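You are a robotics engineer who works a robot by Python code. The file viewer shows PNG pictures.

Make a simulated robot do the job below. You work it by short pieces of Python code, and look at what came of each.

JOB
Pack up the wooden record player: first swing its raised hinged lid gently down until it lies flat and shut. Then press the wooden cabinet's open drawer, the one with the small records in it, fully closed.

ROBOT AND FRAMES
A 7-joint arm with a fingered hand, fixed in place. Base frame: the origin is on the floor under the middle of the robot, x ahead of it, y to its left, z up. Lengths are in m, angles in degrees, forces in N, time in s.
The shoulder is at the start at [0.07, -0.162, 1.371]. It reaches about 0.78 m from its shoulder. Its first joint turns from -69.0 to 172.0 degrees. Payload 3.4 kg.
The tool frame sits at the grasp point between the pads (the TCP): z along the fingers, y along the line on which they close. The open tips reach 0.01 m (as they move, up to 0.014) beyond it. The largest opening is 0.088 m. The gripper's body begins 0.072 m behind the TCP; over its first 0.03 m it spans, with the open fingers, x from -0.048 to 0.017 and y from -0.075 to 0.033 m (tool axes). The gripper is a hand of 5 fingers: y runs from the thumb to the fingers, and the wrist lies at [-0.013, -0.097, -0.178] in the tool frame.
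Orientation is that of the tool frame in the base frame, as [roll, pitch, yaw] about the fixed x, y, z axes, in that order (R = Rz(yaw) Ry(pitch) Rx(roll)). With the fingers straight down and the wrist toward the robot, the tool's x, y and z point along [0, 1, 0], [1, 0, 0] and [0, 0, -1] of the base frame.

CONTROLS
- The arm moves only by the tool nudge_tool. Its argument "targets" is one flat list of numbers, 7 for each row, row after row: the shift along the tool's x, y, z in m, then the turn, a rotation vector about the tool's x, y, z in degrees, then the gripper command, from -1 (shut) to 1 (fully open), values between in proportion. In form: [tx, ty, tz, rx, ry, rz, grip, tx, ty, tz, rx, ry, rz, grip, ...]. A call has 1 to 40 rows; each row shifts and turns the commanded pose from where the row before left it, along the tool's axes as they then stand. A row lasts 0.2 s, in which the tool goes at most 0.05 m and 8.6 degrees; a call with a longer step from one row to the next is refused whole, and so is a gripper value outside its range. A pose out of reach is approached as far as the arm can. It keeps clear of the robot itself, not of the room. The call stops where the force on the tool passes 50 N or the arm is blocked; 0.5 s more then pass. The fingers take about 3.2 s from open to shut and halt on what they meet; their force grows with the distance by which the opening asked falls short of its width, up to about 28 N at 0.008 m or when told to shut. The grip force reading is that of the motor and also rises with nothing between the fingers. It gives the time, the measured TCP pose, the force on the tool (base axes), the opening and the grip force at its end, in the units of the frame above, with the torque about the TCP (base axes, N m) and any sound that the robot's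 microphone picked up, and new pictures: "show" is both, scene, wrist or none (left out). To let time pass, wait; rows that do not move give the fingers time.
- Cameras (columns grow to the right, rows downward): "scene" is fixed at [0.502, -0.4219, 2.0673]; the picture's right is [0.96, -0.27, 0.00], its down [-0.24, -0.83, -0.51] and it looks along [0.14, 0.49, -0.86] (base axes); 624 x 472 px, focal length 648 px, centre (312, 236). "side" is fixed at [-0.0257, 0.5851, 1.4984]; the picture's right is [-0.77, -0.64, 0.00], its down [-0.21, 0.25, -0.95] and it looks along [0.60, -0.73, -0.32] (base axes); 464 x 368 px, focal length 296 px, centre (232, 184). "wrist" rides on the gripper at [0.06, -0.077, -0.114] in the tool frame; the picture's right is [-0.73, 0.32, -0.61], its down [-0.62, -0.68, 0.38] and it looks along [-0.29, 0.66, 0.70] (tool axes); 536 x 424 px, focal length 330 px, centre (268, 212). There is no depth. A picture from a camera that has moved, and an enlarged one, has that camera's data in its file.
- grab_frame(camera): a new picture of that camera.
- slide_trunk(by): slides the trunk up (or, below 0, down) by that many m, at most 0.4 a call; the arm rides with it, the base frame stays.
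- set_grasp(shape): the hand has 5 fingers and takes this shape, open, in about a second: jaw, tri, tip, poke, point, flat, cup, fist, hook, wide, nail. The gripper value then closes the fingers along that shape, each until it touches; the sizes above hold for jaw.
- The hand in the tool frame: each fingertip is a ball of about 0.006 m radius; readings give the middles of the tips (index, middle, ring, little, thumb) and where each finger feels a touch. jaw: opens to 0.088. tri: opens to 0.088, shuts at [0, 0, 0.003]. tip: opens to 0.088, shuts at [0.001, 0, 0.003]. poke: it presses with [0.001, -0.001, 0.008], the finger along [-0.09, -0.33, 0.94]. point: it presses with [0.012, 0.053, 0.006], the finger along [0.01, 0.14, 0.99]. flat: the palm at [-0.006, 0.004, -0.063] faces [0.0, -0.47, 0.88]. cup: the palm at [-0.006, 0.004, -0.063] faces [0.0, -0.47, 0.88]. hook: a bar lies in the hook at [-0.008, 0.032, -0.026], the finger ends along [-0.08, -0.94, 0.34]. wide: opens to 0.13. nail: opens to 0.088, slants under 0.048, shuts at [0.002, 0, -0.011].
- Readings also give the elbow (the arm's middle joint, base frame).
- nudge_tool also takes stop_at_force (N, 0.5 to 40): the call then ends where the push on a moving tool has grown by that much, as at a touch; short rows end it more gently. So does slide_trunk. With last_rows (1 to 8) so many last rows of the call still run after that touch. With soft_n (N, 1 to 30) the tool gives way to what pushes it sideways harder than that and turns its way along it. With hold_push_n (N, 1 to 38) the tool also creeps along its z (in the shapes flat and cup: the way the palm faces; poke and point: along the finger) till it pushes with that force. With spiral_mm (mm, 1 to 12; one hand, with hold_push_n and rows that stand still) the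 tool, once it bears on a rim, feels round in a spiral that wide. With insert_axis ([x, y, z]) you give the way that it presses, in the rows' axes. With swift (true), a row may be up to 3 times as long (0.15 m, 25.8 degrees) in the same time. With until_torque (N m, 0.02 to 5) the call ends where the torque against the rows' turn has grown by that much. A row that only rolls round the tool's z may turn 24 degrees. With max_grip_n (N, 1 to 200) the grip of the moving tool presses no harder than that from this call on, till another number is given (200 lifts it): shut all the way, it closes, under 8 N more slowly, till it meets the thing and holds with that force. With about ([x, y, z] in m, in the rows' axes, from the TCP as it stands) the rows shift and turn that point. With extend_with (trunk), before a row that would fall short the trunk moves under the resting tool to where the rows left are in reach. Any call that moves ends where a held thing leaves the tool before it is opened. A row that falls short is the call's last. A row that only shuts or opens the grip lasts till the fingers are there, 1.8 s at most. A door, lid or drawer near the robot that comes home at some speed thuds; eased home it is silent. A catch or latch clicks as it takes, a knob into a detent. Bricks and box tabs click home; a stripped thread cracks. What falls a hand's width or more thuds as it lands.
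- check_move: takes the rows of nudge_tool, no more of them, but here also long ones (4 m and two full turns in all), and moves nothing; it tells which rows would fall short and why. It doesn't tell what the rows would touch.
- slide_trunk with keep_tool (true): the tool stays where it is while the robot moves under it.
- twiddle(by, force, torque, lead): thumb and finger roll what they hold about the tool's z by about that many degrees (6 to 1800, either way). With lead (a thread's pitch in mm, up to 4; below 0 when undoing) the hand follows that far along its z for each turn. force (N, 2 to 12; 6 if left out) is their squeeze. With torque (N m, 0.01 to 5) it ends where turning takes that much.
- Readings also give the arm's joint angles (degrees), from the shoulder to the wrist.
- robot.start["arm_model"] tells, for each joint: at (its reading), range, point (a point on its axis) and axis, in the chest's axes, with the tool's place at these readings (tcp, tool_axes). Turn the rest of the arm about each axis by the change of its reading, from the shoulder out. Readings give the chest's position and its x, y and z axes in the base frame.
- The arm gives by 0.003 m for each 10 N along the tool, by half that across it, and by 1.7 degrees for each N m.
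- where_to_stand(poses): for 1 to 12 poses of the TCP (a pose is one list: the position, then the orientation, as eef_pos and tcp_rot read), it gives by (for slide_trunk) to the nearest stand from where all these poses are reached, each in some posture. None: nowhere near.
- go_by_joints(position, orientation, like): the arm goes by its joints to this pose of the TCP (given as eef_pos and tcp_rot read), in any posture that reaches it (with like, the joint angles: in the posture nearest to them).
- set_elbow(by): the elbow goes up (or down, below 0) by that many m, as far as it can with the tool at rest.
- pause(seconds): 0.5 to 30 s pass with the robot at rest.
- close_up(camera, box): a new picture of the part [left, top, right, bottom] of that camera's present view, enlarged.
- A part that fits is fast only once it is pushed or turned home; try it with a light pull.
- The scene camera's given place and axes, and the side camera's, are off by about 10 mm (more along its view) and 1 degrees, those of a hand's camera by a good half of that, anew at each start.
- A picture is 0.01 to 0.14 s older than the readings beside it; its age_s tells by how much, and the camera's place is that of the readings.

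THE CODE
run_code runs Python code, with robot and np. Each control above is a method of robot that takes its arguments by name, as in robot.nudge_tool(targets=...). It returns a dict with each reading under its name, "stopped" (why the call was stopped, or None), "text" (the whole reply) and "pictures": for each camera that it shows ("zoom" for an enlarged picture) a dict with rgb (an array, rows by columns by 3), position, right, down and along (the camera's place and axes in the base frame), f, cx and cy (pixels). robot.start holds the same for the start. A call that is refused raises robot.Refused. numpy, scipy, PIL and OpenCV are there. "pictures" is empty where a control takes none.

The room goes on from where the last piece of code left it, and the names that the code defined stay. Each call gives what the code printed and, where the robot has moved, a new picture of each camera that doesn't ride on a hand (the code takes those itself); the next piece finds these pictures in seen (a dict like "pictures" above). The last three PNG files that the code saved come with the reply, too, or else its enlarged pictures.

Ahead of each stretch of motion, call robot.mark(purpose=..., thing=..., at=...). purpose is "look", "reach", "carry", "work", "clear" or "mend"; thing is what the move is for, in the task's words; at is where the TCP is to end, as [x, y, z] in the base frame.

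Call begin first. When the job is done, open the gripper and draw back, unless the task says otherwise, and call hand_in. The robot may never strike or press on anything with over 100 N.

Request:
begin()

```text
The code runs in /workdir/runs/start0.
time: 0.0
eef_pos: [0.3361, -0.209, 1.5134]
tcp_rot: [179.8, 0.0, 90.0]
contact_force: [-0.7, 0.3, -0.3]
torque: [0.06, -0.03, 0.02]
grip_width: 0.0875
finger_force: 0.1
shape: jaw
fingertips: [[0.0045, 0.0487, 0.0026], [-0.0092, 0.0493, 0.0033], [-0.0226, 0.05, 0.0002], [-0.0365, 0.0483, -0.0163], [0.0002, -0.0505, 0.0003]]
joint angles: [11.3, 134.2, 35.3, 112.2, -52.9, 77.3, -138.7]
elbow: [0.048, -0.3738, 1.5967]
trunk travel left (down, up): [-0.857, 0.083]
chest position: [-0.0007, -0.002, 1.3708]
chest axes: [[1.0, -0.0004, 0.0002], [0.0004, 1.0, 0.0018], [-0.0002, -0.0018, 1.0]]
at 0 s; pictures: scene, side
```

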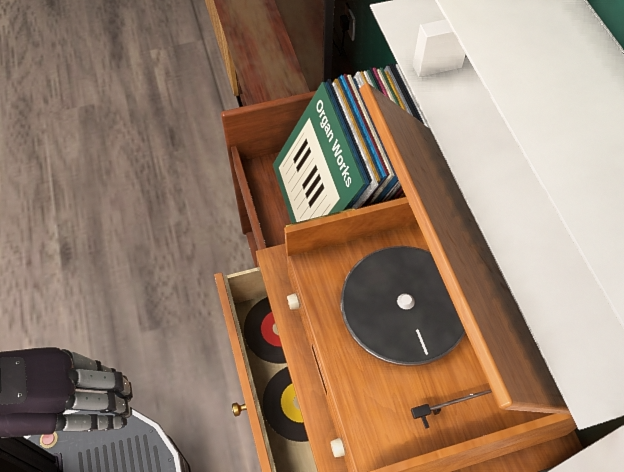

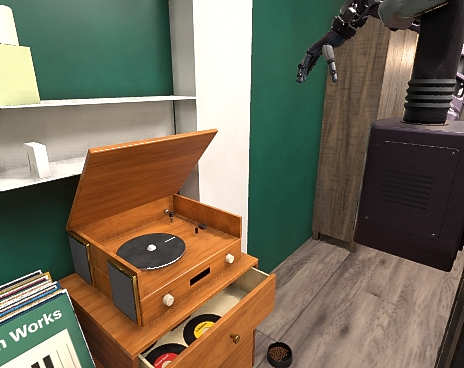

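```python
from PIL import Image
import json
S=robot.start
print(S.keys())
print(S['arm_model'])
for k,v in S['pictures'].items():
    print(k,{a:b for a,b in v.items() if a!='rgb'})
def save(p,name,s=1):
    im=Image.fromarray(np.asarray(p['rgb']).astype(np.uint8))
    if s!=1: im=im.resize((int(im.width*s),int(im.height*s)),Image.LANCZOS)
    im.save(name)
w=robot.grab_frame(camera='wrist')
print(w['text'])
save(w['pictures']['wrist'],'w0.png',2)
save(S['pictures']['scene'],'s0.png',2)
save(S['pictures']['side'],'d0.png',3)
```

```text
dict_keys(['stopped', 'text', 'time', 'eef_pos', 'tcp_rot', 'contact_force', 'torque', 'grip_width', 'finger_force', 'shape', 'fingertips', 'joint angles', 'elbow', 'trunk travel left (down, up)', 'chest position', 'chest axes', 'pictures', 'arm_model'])
{'at': [11.35, 134.23, 35.3, 112.19, -52.86, 77.31, -138.72], 'range': [[-66.0, 170.0], [-23.0, 147.0], [-147.0, 147.0], [2.0, 144.0], [-164.0, 164.0], [-81.0, 81.0], [-172.0, 172.0]], 'point': [[0.0703, -0.0926, 0.0002], [0.0703, -0.1591, 0.0003], [0.0576, -0.2254, 0.0638], [0.0484, -0.3686, 0.2281], [0.1125, -0.3293, 0.2744], [0.2399, -0.2149, 0.3215], [0.273, -0.215, 0.2776]], 'axis': [[0.0, -1.0, 0.0018], [-0.9805, -0.0004, -0.1965], [-0.1371, -0.7153, 0.6852], [-0.6815, 0.5701, 0.4589], [0.7174, 0.6443, 0.2649], [-0.5267, 0.7506, -0.399], [0.6024, -0.0016, -0.7982]], 'slides': [False, False, False, False, False, False, False], 'tcp': [0.3369, -0.2027, 0.1437], 'tool_axes': [[-0.0002, 1.0, -0.0021], [1.0, 0.0002, 0.0008], [0.0008, -0.0021, -1.0]]}
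scene {'position': array([ 0.502 , -0.4219,  2.0673]), 'right': array([ 0.9617, -0.2743,  0.    ]), 'down': array([-0.2359, -0.8271, -0.5102]), 'along': array([ 0.1399,  0.4907, -0.86  ]), 'f': 648.4, 'cx': 312.0, 'cy': 236.0, 'age_s': 0.116}
wrist {'position': array([ 0.2589, -0.1487,  1.6257]), 'right': array([ 0.323 , -0.7267,  0.6064]), 'down': array([-0.6813, -0.6233, -0.384 ]), 'along': array([ 0.6569, -0.2891, -0.6964]), 'f': 329.8, 'cx': 268.0, 'cy': 212.0, 'age_s': 0.12}
side {'position': array([-0.0257,  0.5851,  1.4984]), 'right': array([-0.7701, -0.6379,  0.    ]), 'down': array([-0.2064,  0.2491, -0.9462]), 'along': array([ 0.6036, -0.7287, -0.3235]), 'f': 296.1, 'cx': 232.0, 'cy': 184.0, 'age_s': 0.115}
taken
at 0 s; pictures: w0.png, s0.png, d0.png
```

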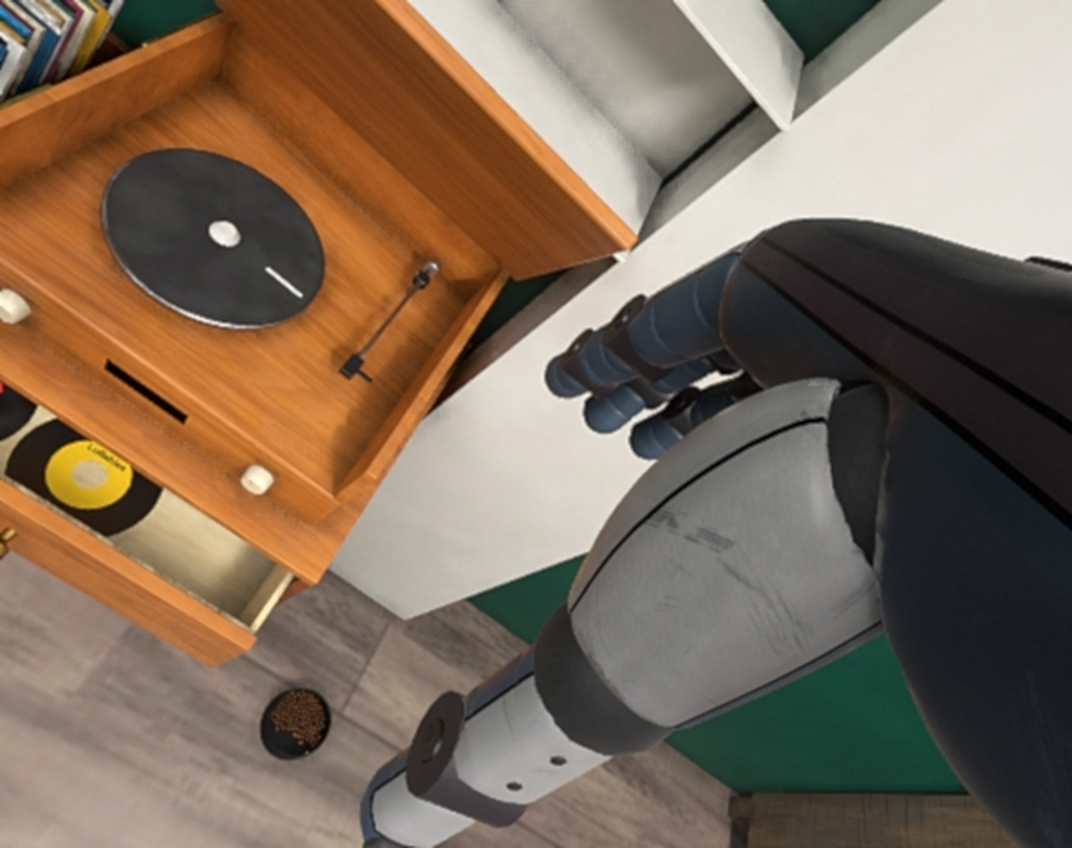

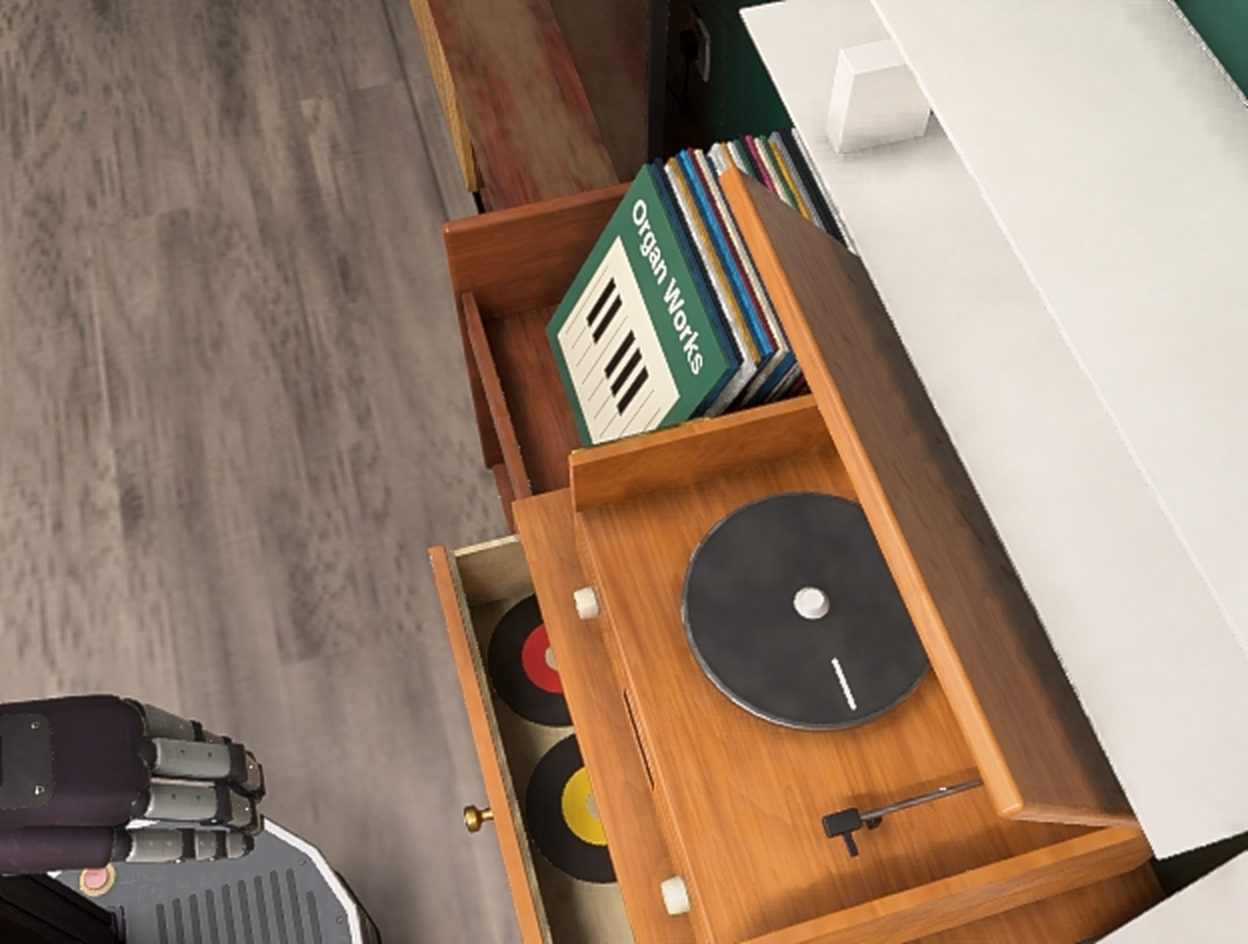

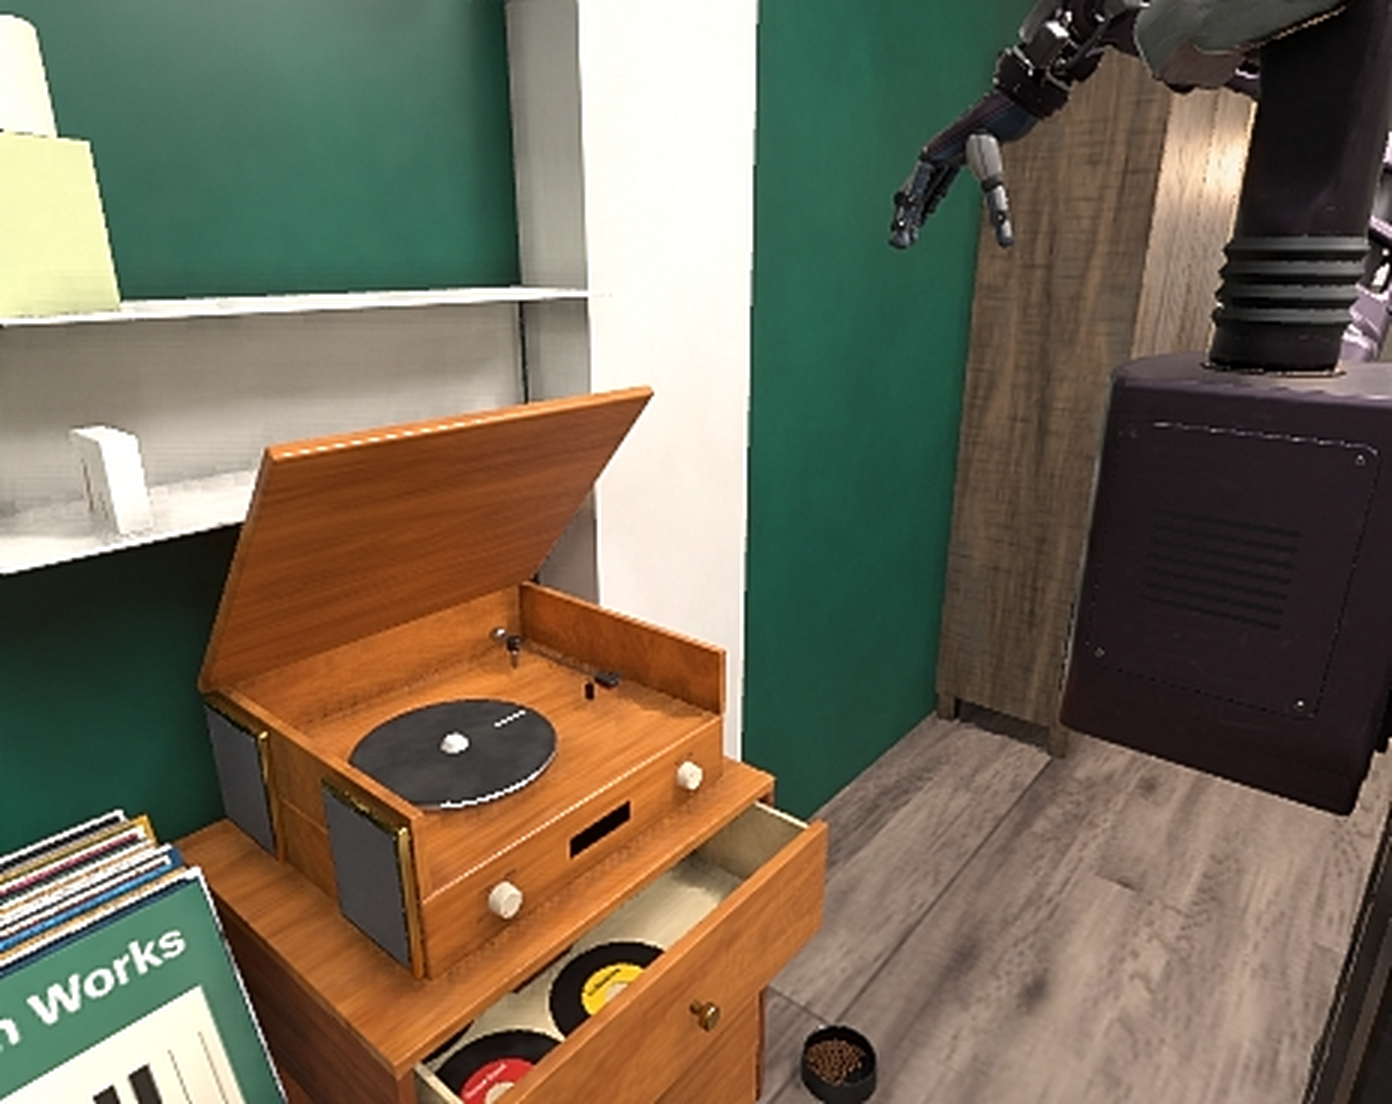

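```python
Z={}
def zoom(cam,box,name):
    r=robot.close_up(camera=cam,box=box)
    p=r['pictures']['zoom']; Z[name]=p
    print(name,p['rgb'].shape,{a:b for a,b in p.items() if a!='rgb'})
    save(p,name+'.png',2)
    return p
zoom('side',[50,115,260,285],'za')
zoom('side',[95,225,290,368],'zb')
zoom('scene',[330,60,624,472],'zc')
```

```text
za (368, 464, 3) {'position': array([-0.0257,  0.5851,  1.4984]), 'right': array([-0.7701, -0.6379,  0.    ]), 'down': array([-0.2064,  0.2491, -0.9462]), 'along': array([ 0.6036, -0.7287, -0.3235]), 'f': 640.9, 'cx': 398.7, 'cy': 149.4, 'age_s': 0.115}
zb (368, 464, 3) {'position': array([-0.0257,  0.5851,  1.4984]), 'right': array([-0.7701, -0.6379,  0.    ]), 'down': array([-0.2064,  0.2491, -0.9462]), 'along': array([ 0.6036, -0.7287, -0.3235]), 'f': 704.5, 'cx': 326.0, 'cy': -69.8, 'age_s': 0.115}
zc (472, 624, 3) {'position': array([ 0.502 , -0.4219,  2.0673]), 'right': array([ 0.9617, -0.2743,  0.    ]), 'down': array([-0.2359, -0.8271, -0.5102]), 'along': array([ 0.1399,  0.4907, -0.86  ]), 'f': 742.8, 'cx': 266.6, 'cy': 201.6, 'age_s': 0.116}
at 0 s; pictures: za.png, zb.png, zc.png
```

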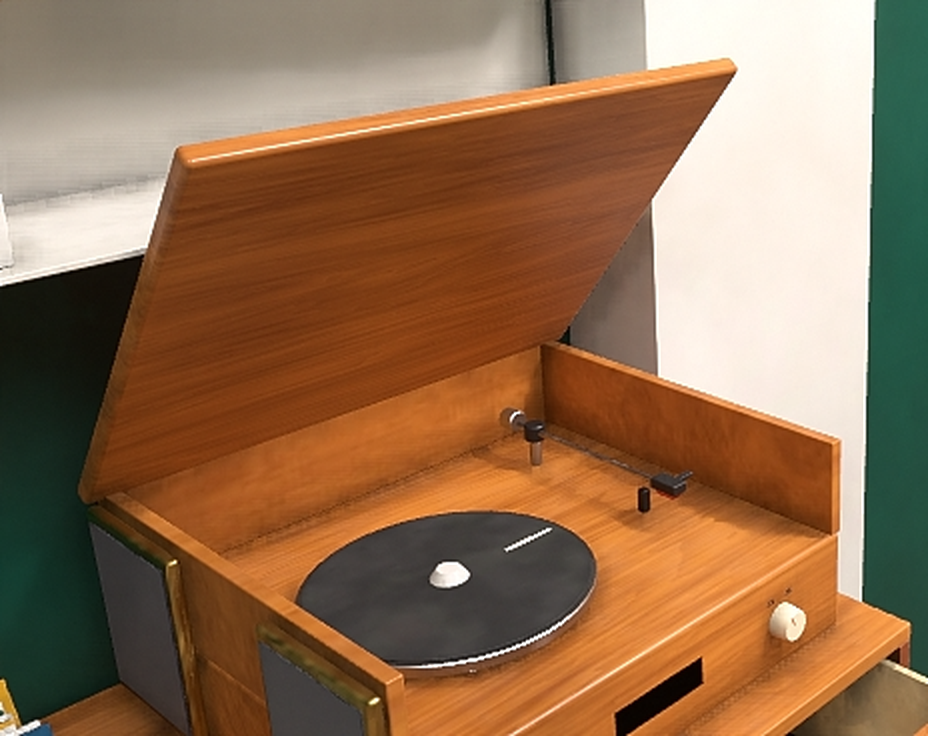

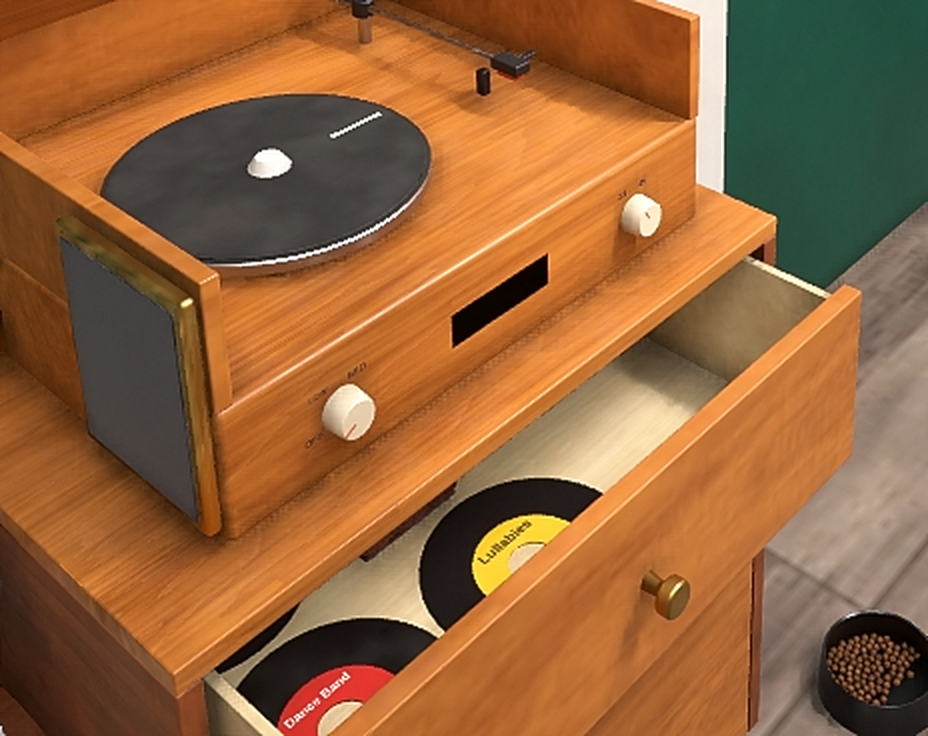

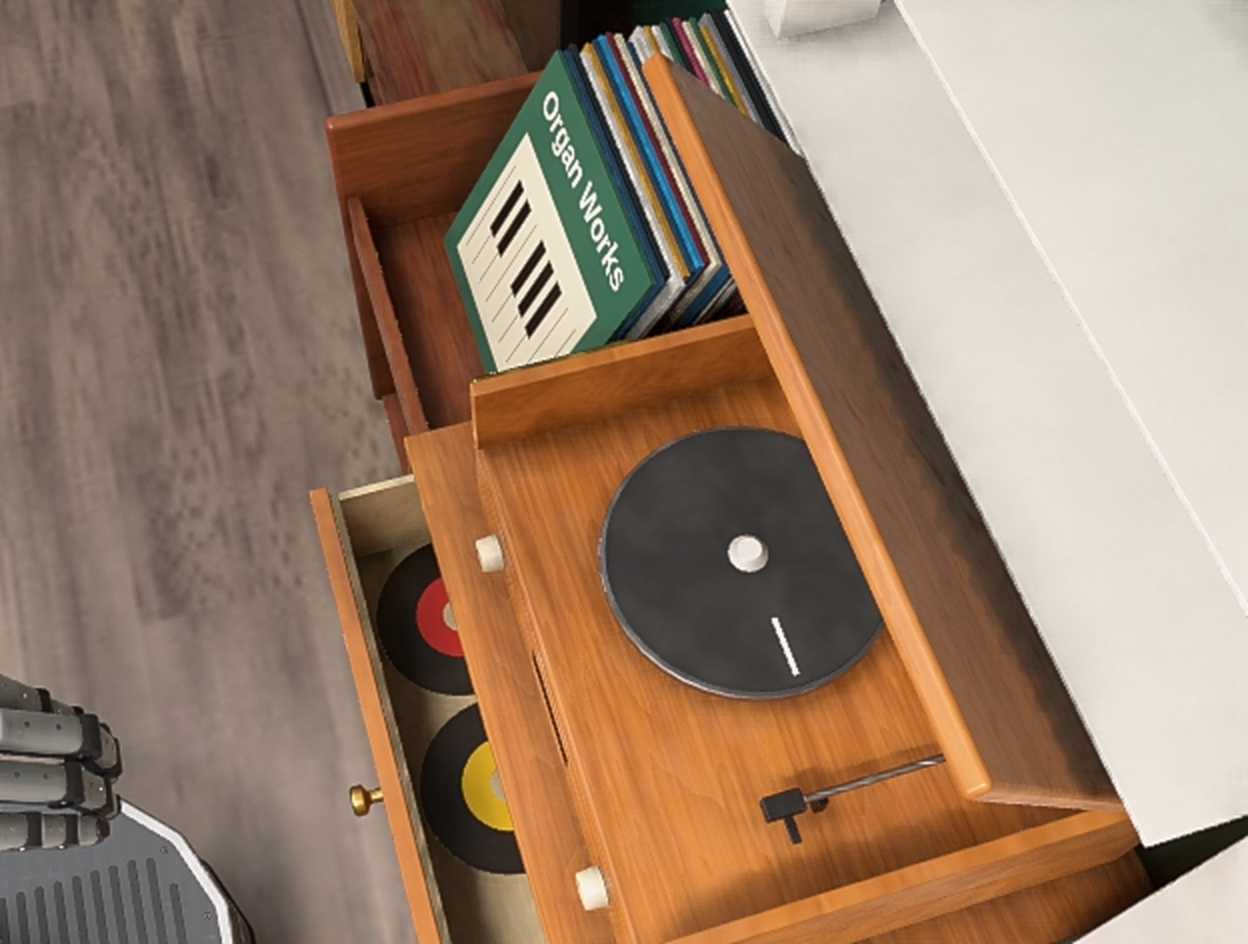

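```python
zoom('wrist',[0,0,200,160],'wa')
zoom('wrist',[150,60,350,220],'wb')
zoom('wrist',[0,180,220,400],'wc')
```

```text
wa (424, 536, 3) {'position': array([ 0.2589, -0.1487,  1.6257]), 'right': array([ 0.323 , -0.7267,  0.6064]), 'down': array([-0.6813, -0.6233, -0.384 ]), 'along': array([ 0.6569, -0.2891, -0.6964]), 'f': 873.9, 'cx': 710.2, 'cy': 561.8, 'age_s': 0.12}
wb (424, 536, 3) {'position': array([ 0.2589, -0.1487,  1.6257]), 'right': array([ 0.323 , -0.7267,  0.6064]), 'down': array([-0.6813, -0.6233, -0.384 ]), 'along': array([ 0.6569, -0.2891, -0.6964]), 'f': 873.9, 'cx': 315.7, 'cy': 402.8, 'age_s': 0.12}
wc (424, 536, 3) {'position': array([ 0.2589, -0.1487,  1.6257]), 'right': array([ 0.323 , -0.7267,  0.6064]), 'down': array([-0.6813, -0.6233, -0.384 ]), 'along': array([ 0.6569, -0.2891, -0.6964]), 'f': 635.5, 'cx': 516.5, 'cy': 61.7, 'age_s': 0.12}
at 0 s; pictures: wa.png, wb.png, wc.png
```

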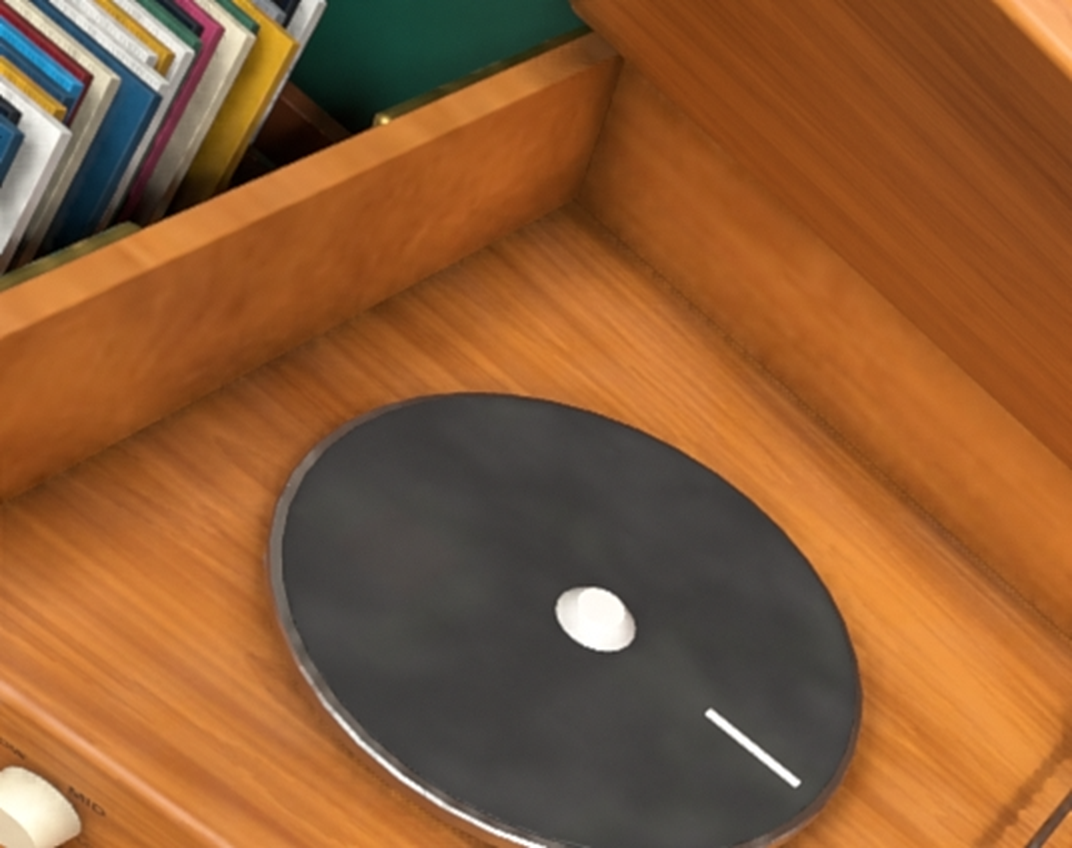

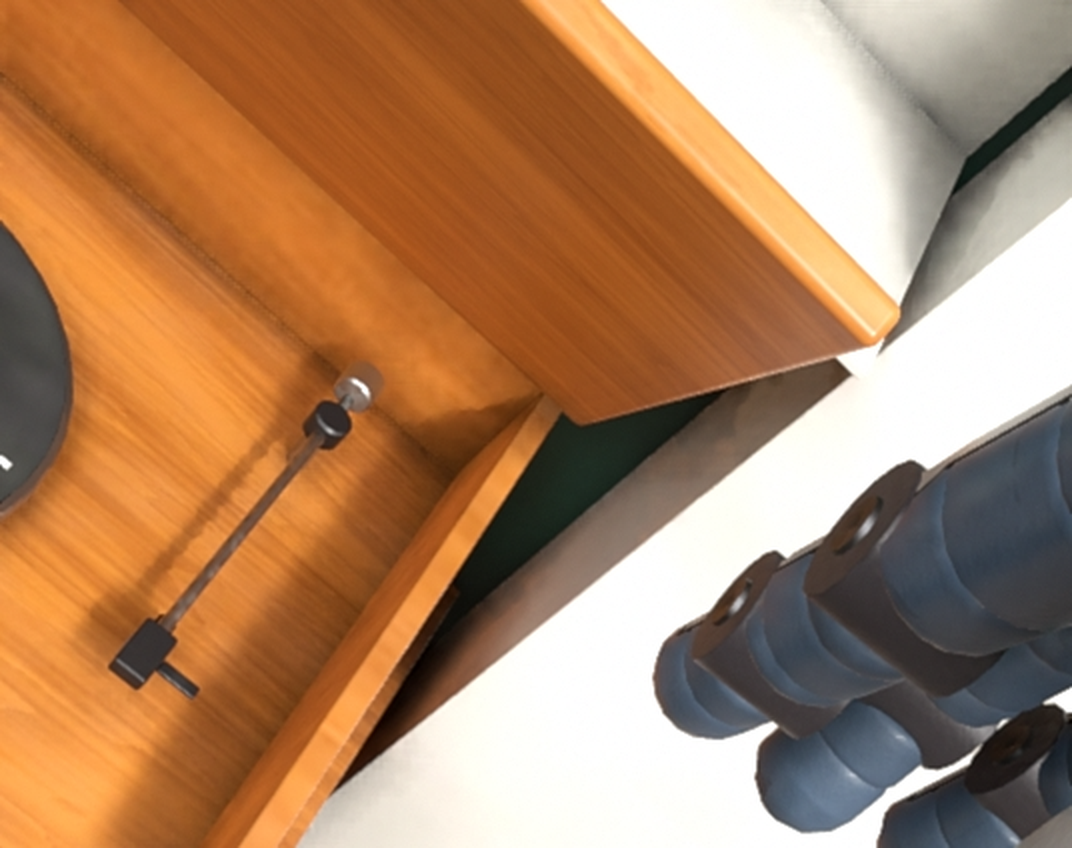

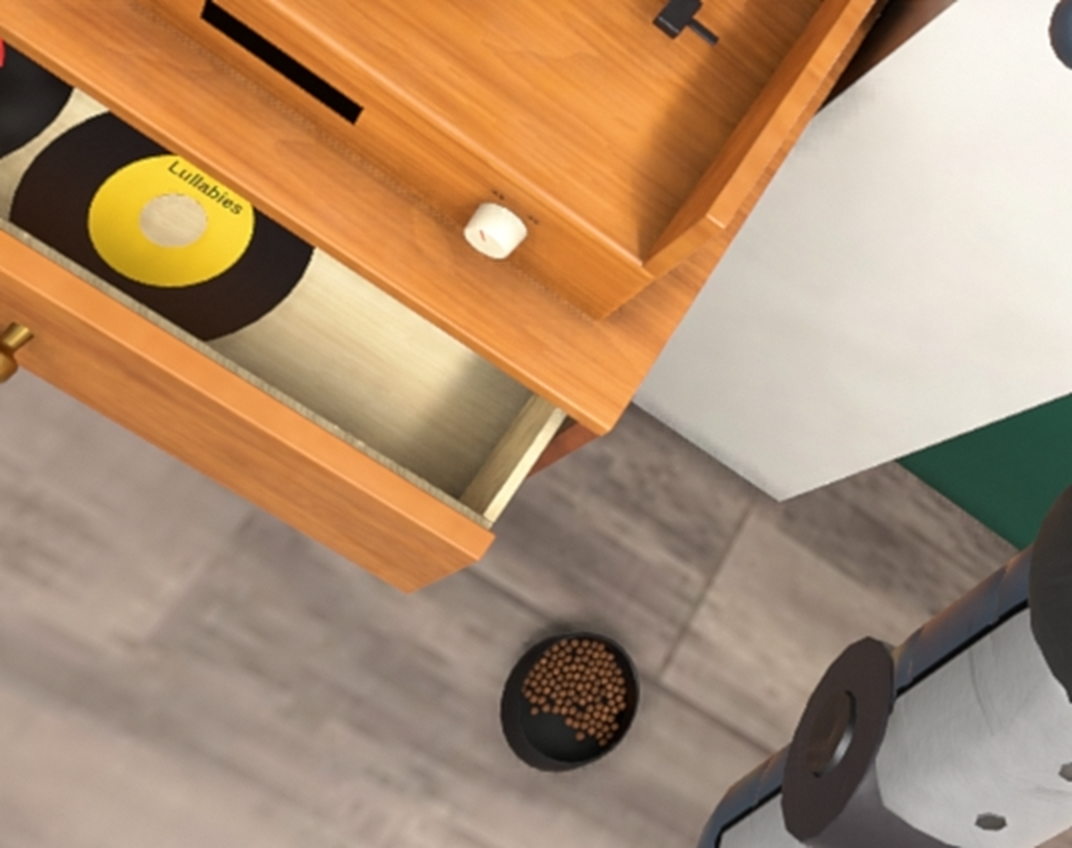

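```python
zoom('scene',[200,200,360,320],'sa')
zoom('scene',[400,330,600,472],'sb')
zoom('scene',[320,60,440,150],'sc')
```

```text
sa (472, 624, 3) {'position': array([ 0.502 , -0.4219,  2.0673]), 'right': array([ 0.9617, -0.2743,  0.    ]), 'down': array([-0.2359, -0.8271, -0.5102]), 'along': array([ 0.1399,  0.4907, -0.86  ]), 'f': 2528.8, 'cx': 436.8, 'cy': 142.4, 'age_s': 0.116}
sb (472, 624, 3) {'position': array([ 0.502 , -0.4219,  2.0673]), 'right': array([ 0.9617, -0.2743,  0.    ]), 'down': array([-0.2359, -0.8271, -0.5102]), 'along': array([ 0.1399,  0.4907, -0.86  ]), 'f': 2023.0, 'cx': -274.6, 'cy': -264.3, 'age_s': 0.116}
sc (472, 624, 3) {'position': array([ 0.502 , -0.4219,  2.0673]), 'right': array([ 0.9617, -0.2743,  0.    ]), 'down': array([-0.2359, -0.8271, -0.5102]), 'along': array([ 0.1399,  0.4907, -0.86  ]), 'f': 3371.7, 'cx': -41.6, 'cy': 917.2, 'age_s': 0.116}
at 0 s; pictures: sa.png, sb.png, sc.png
```

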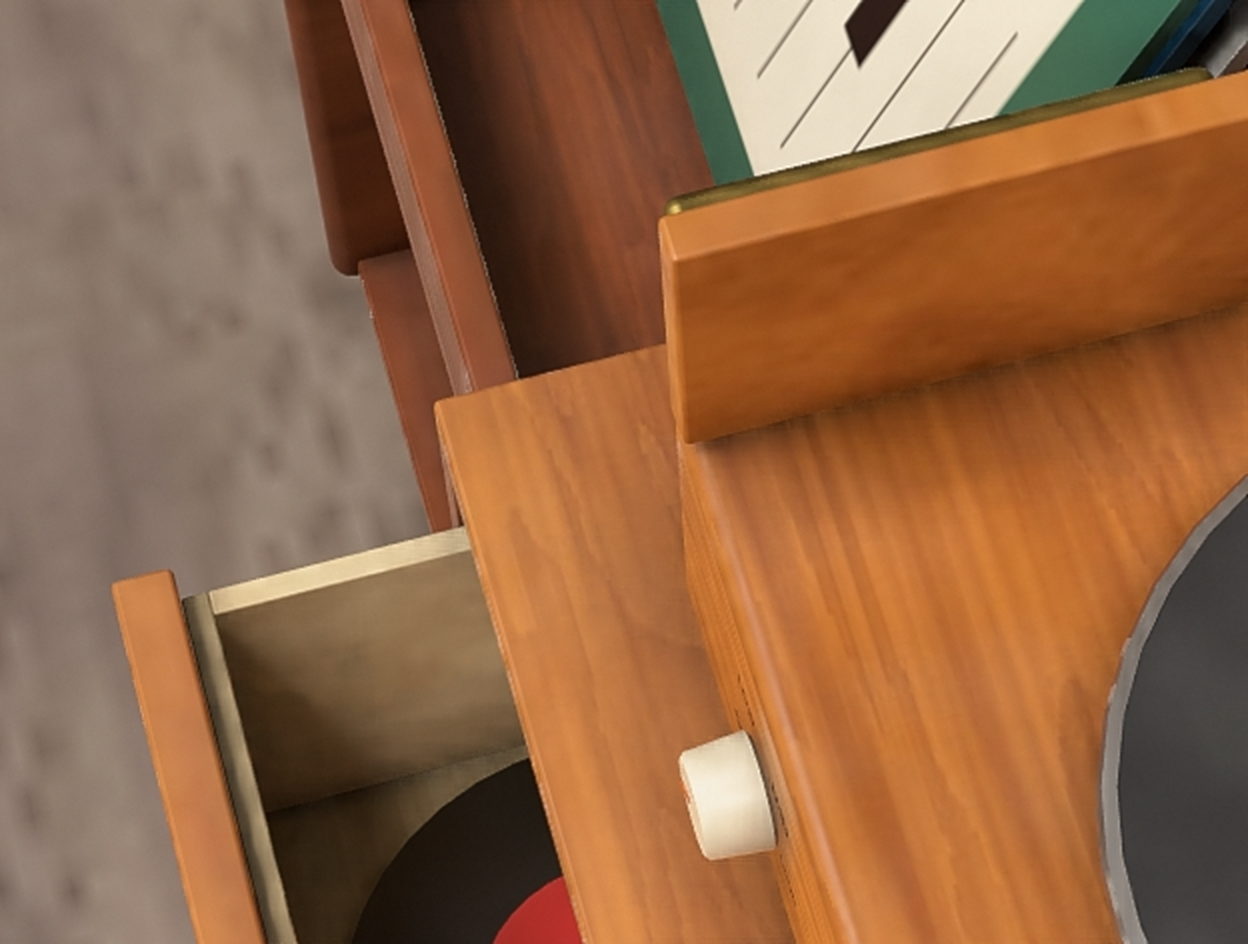

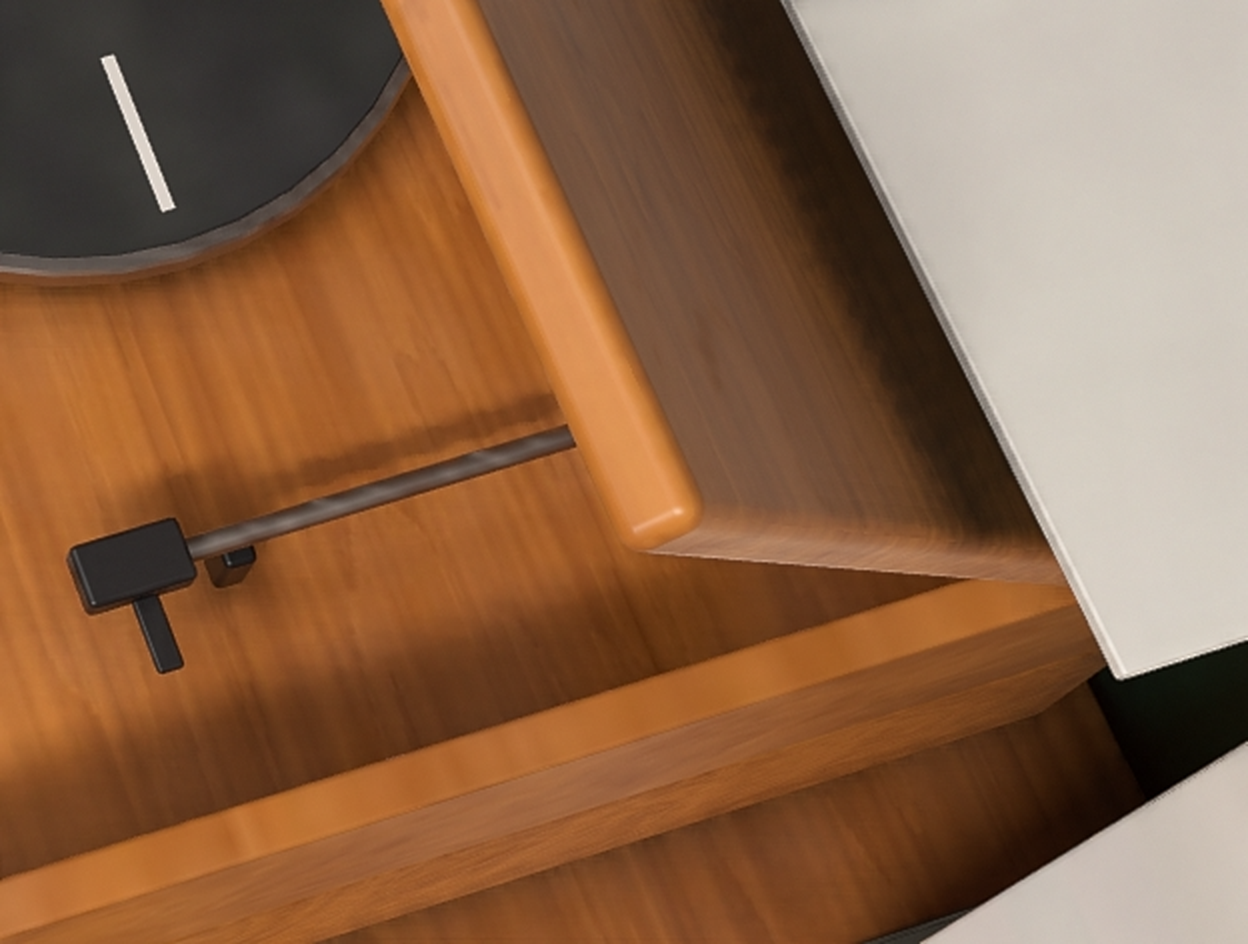

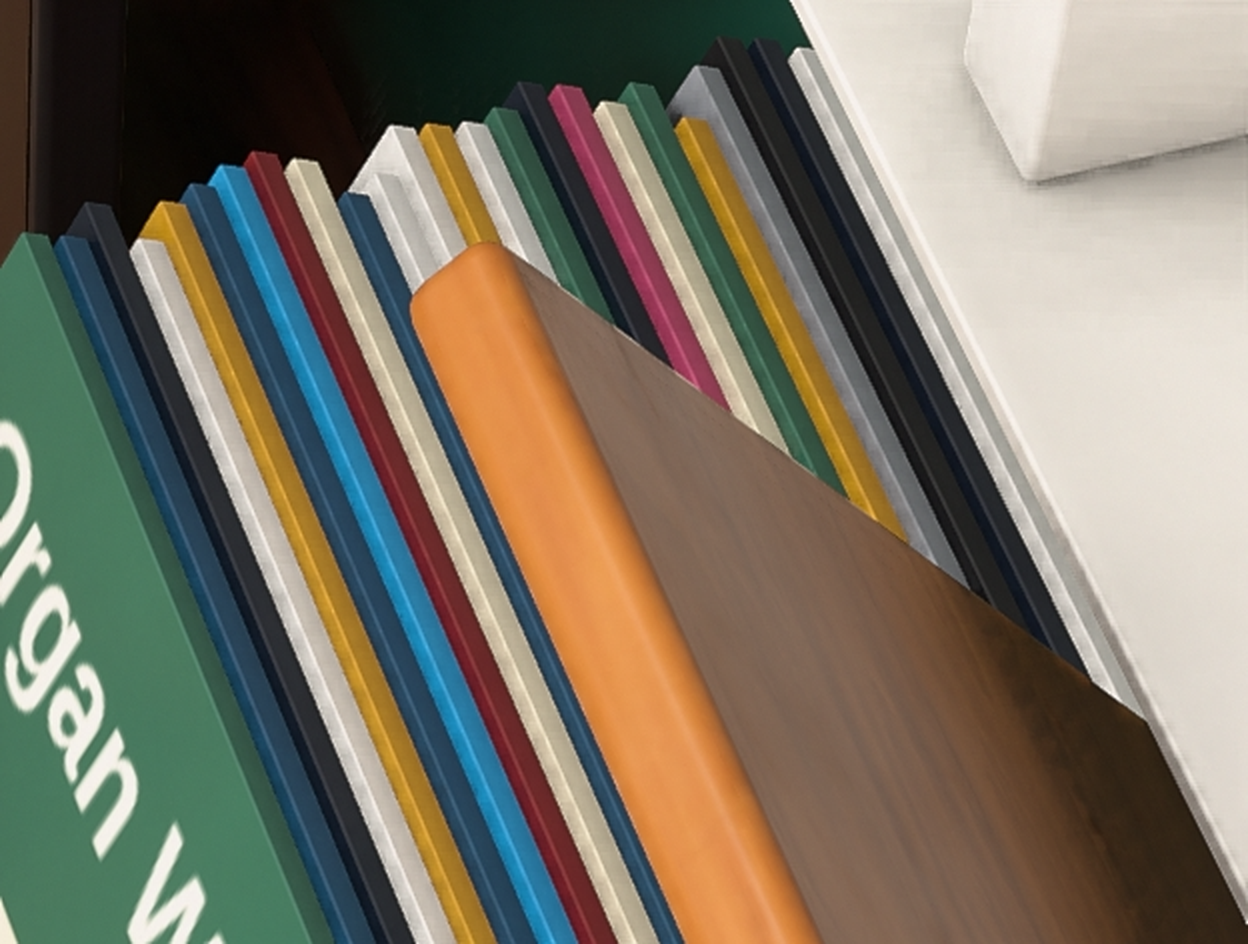

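```python
zoom('side',[280,30,360,95],'ha')
zoom('scene',[50,340,170,440],'hb')
zoom('wrist',[250,130,370,250],'hc')
from scipy.spatial.transform import Rotation as Rot
def Rm(rpy): return Rot.from_euler('xyz',rpy,degrees=True).as_matrix()
def proj(p,X):
    d=np.asarray(X)-p['position']
    return np.array([p['cx']+p['f']*d@p['right']/(d@p['along']),p['cy']+p['f']*d@p['down']/(d@p['along'])])
tips=[np.array(S['eef_pos'])+Rm(S['tcp_rot'])@np.array(t) for t in S['fingertips']]
for n in ['ha','hb','hc']:
    print(n,[np.round(2*proj(Z[n],t)).tolist() for t in tips])
```

```text
ha (368, 464, 3) {'position': array([-0.0257,  0.5851,  1.4984]), 'right': array([-0.7701, -0.6379,  0.    ]), 'down': array([-0.2064,  0.2491, -0.9462]), 'along': array([ 0.6036, -0.7287, -0.3235]), 'f': 1676.2, 'cx': -266.2, 'cy': 871.9, 'age_s': 0.115}
hb (472, 624, 3) {'position': array([ 0.502 , -0.4219,  2.0673]), 'right': array([ 0.9617, -0.2743,  0.    ]), 'down': array([-0.2359, -0.8271, -0.5102]), 'along': array([ 0.1399,  0.4907, -0.86  ]), 'f': 3060.5, 'cx': 1265.4, 'cy': -490.9, 'age_s': 0.116}
hc (424, 536, 3) {'position': array([ 0.2589, -0.1487,  1.6257]), 'right': array([ 0.323 , -0.7267,  0.6064]), 'down': array([-0.6813, -0.6233, -0.384 ]), 'along': array([ 0.6569, -0.2891, -0.6964]), 'f': 1165.1, 'cx': 119.6, 'cy': 289.7, 'age_s': 0.12}
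ha [[235.0, 543.0], [259.0, 547.0], [282.0, 534.0], [319.0, 465.0], [641.0, 530.0]]
hb [[676.0, 435.0], [703.0, 576.0], [721.0, 705.0], [673.0, 813.0], [-430.0, 769.0]]
hc [[391.0, 489.0], [510.0, 598.0], [656.0, 682.0], [933.0, 733.0], [-91.0, 1865.0]]
at 0 s; pictures: ha.png, hb.png, hc.png
```

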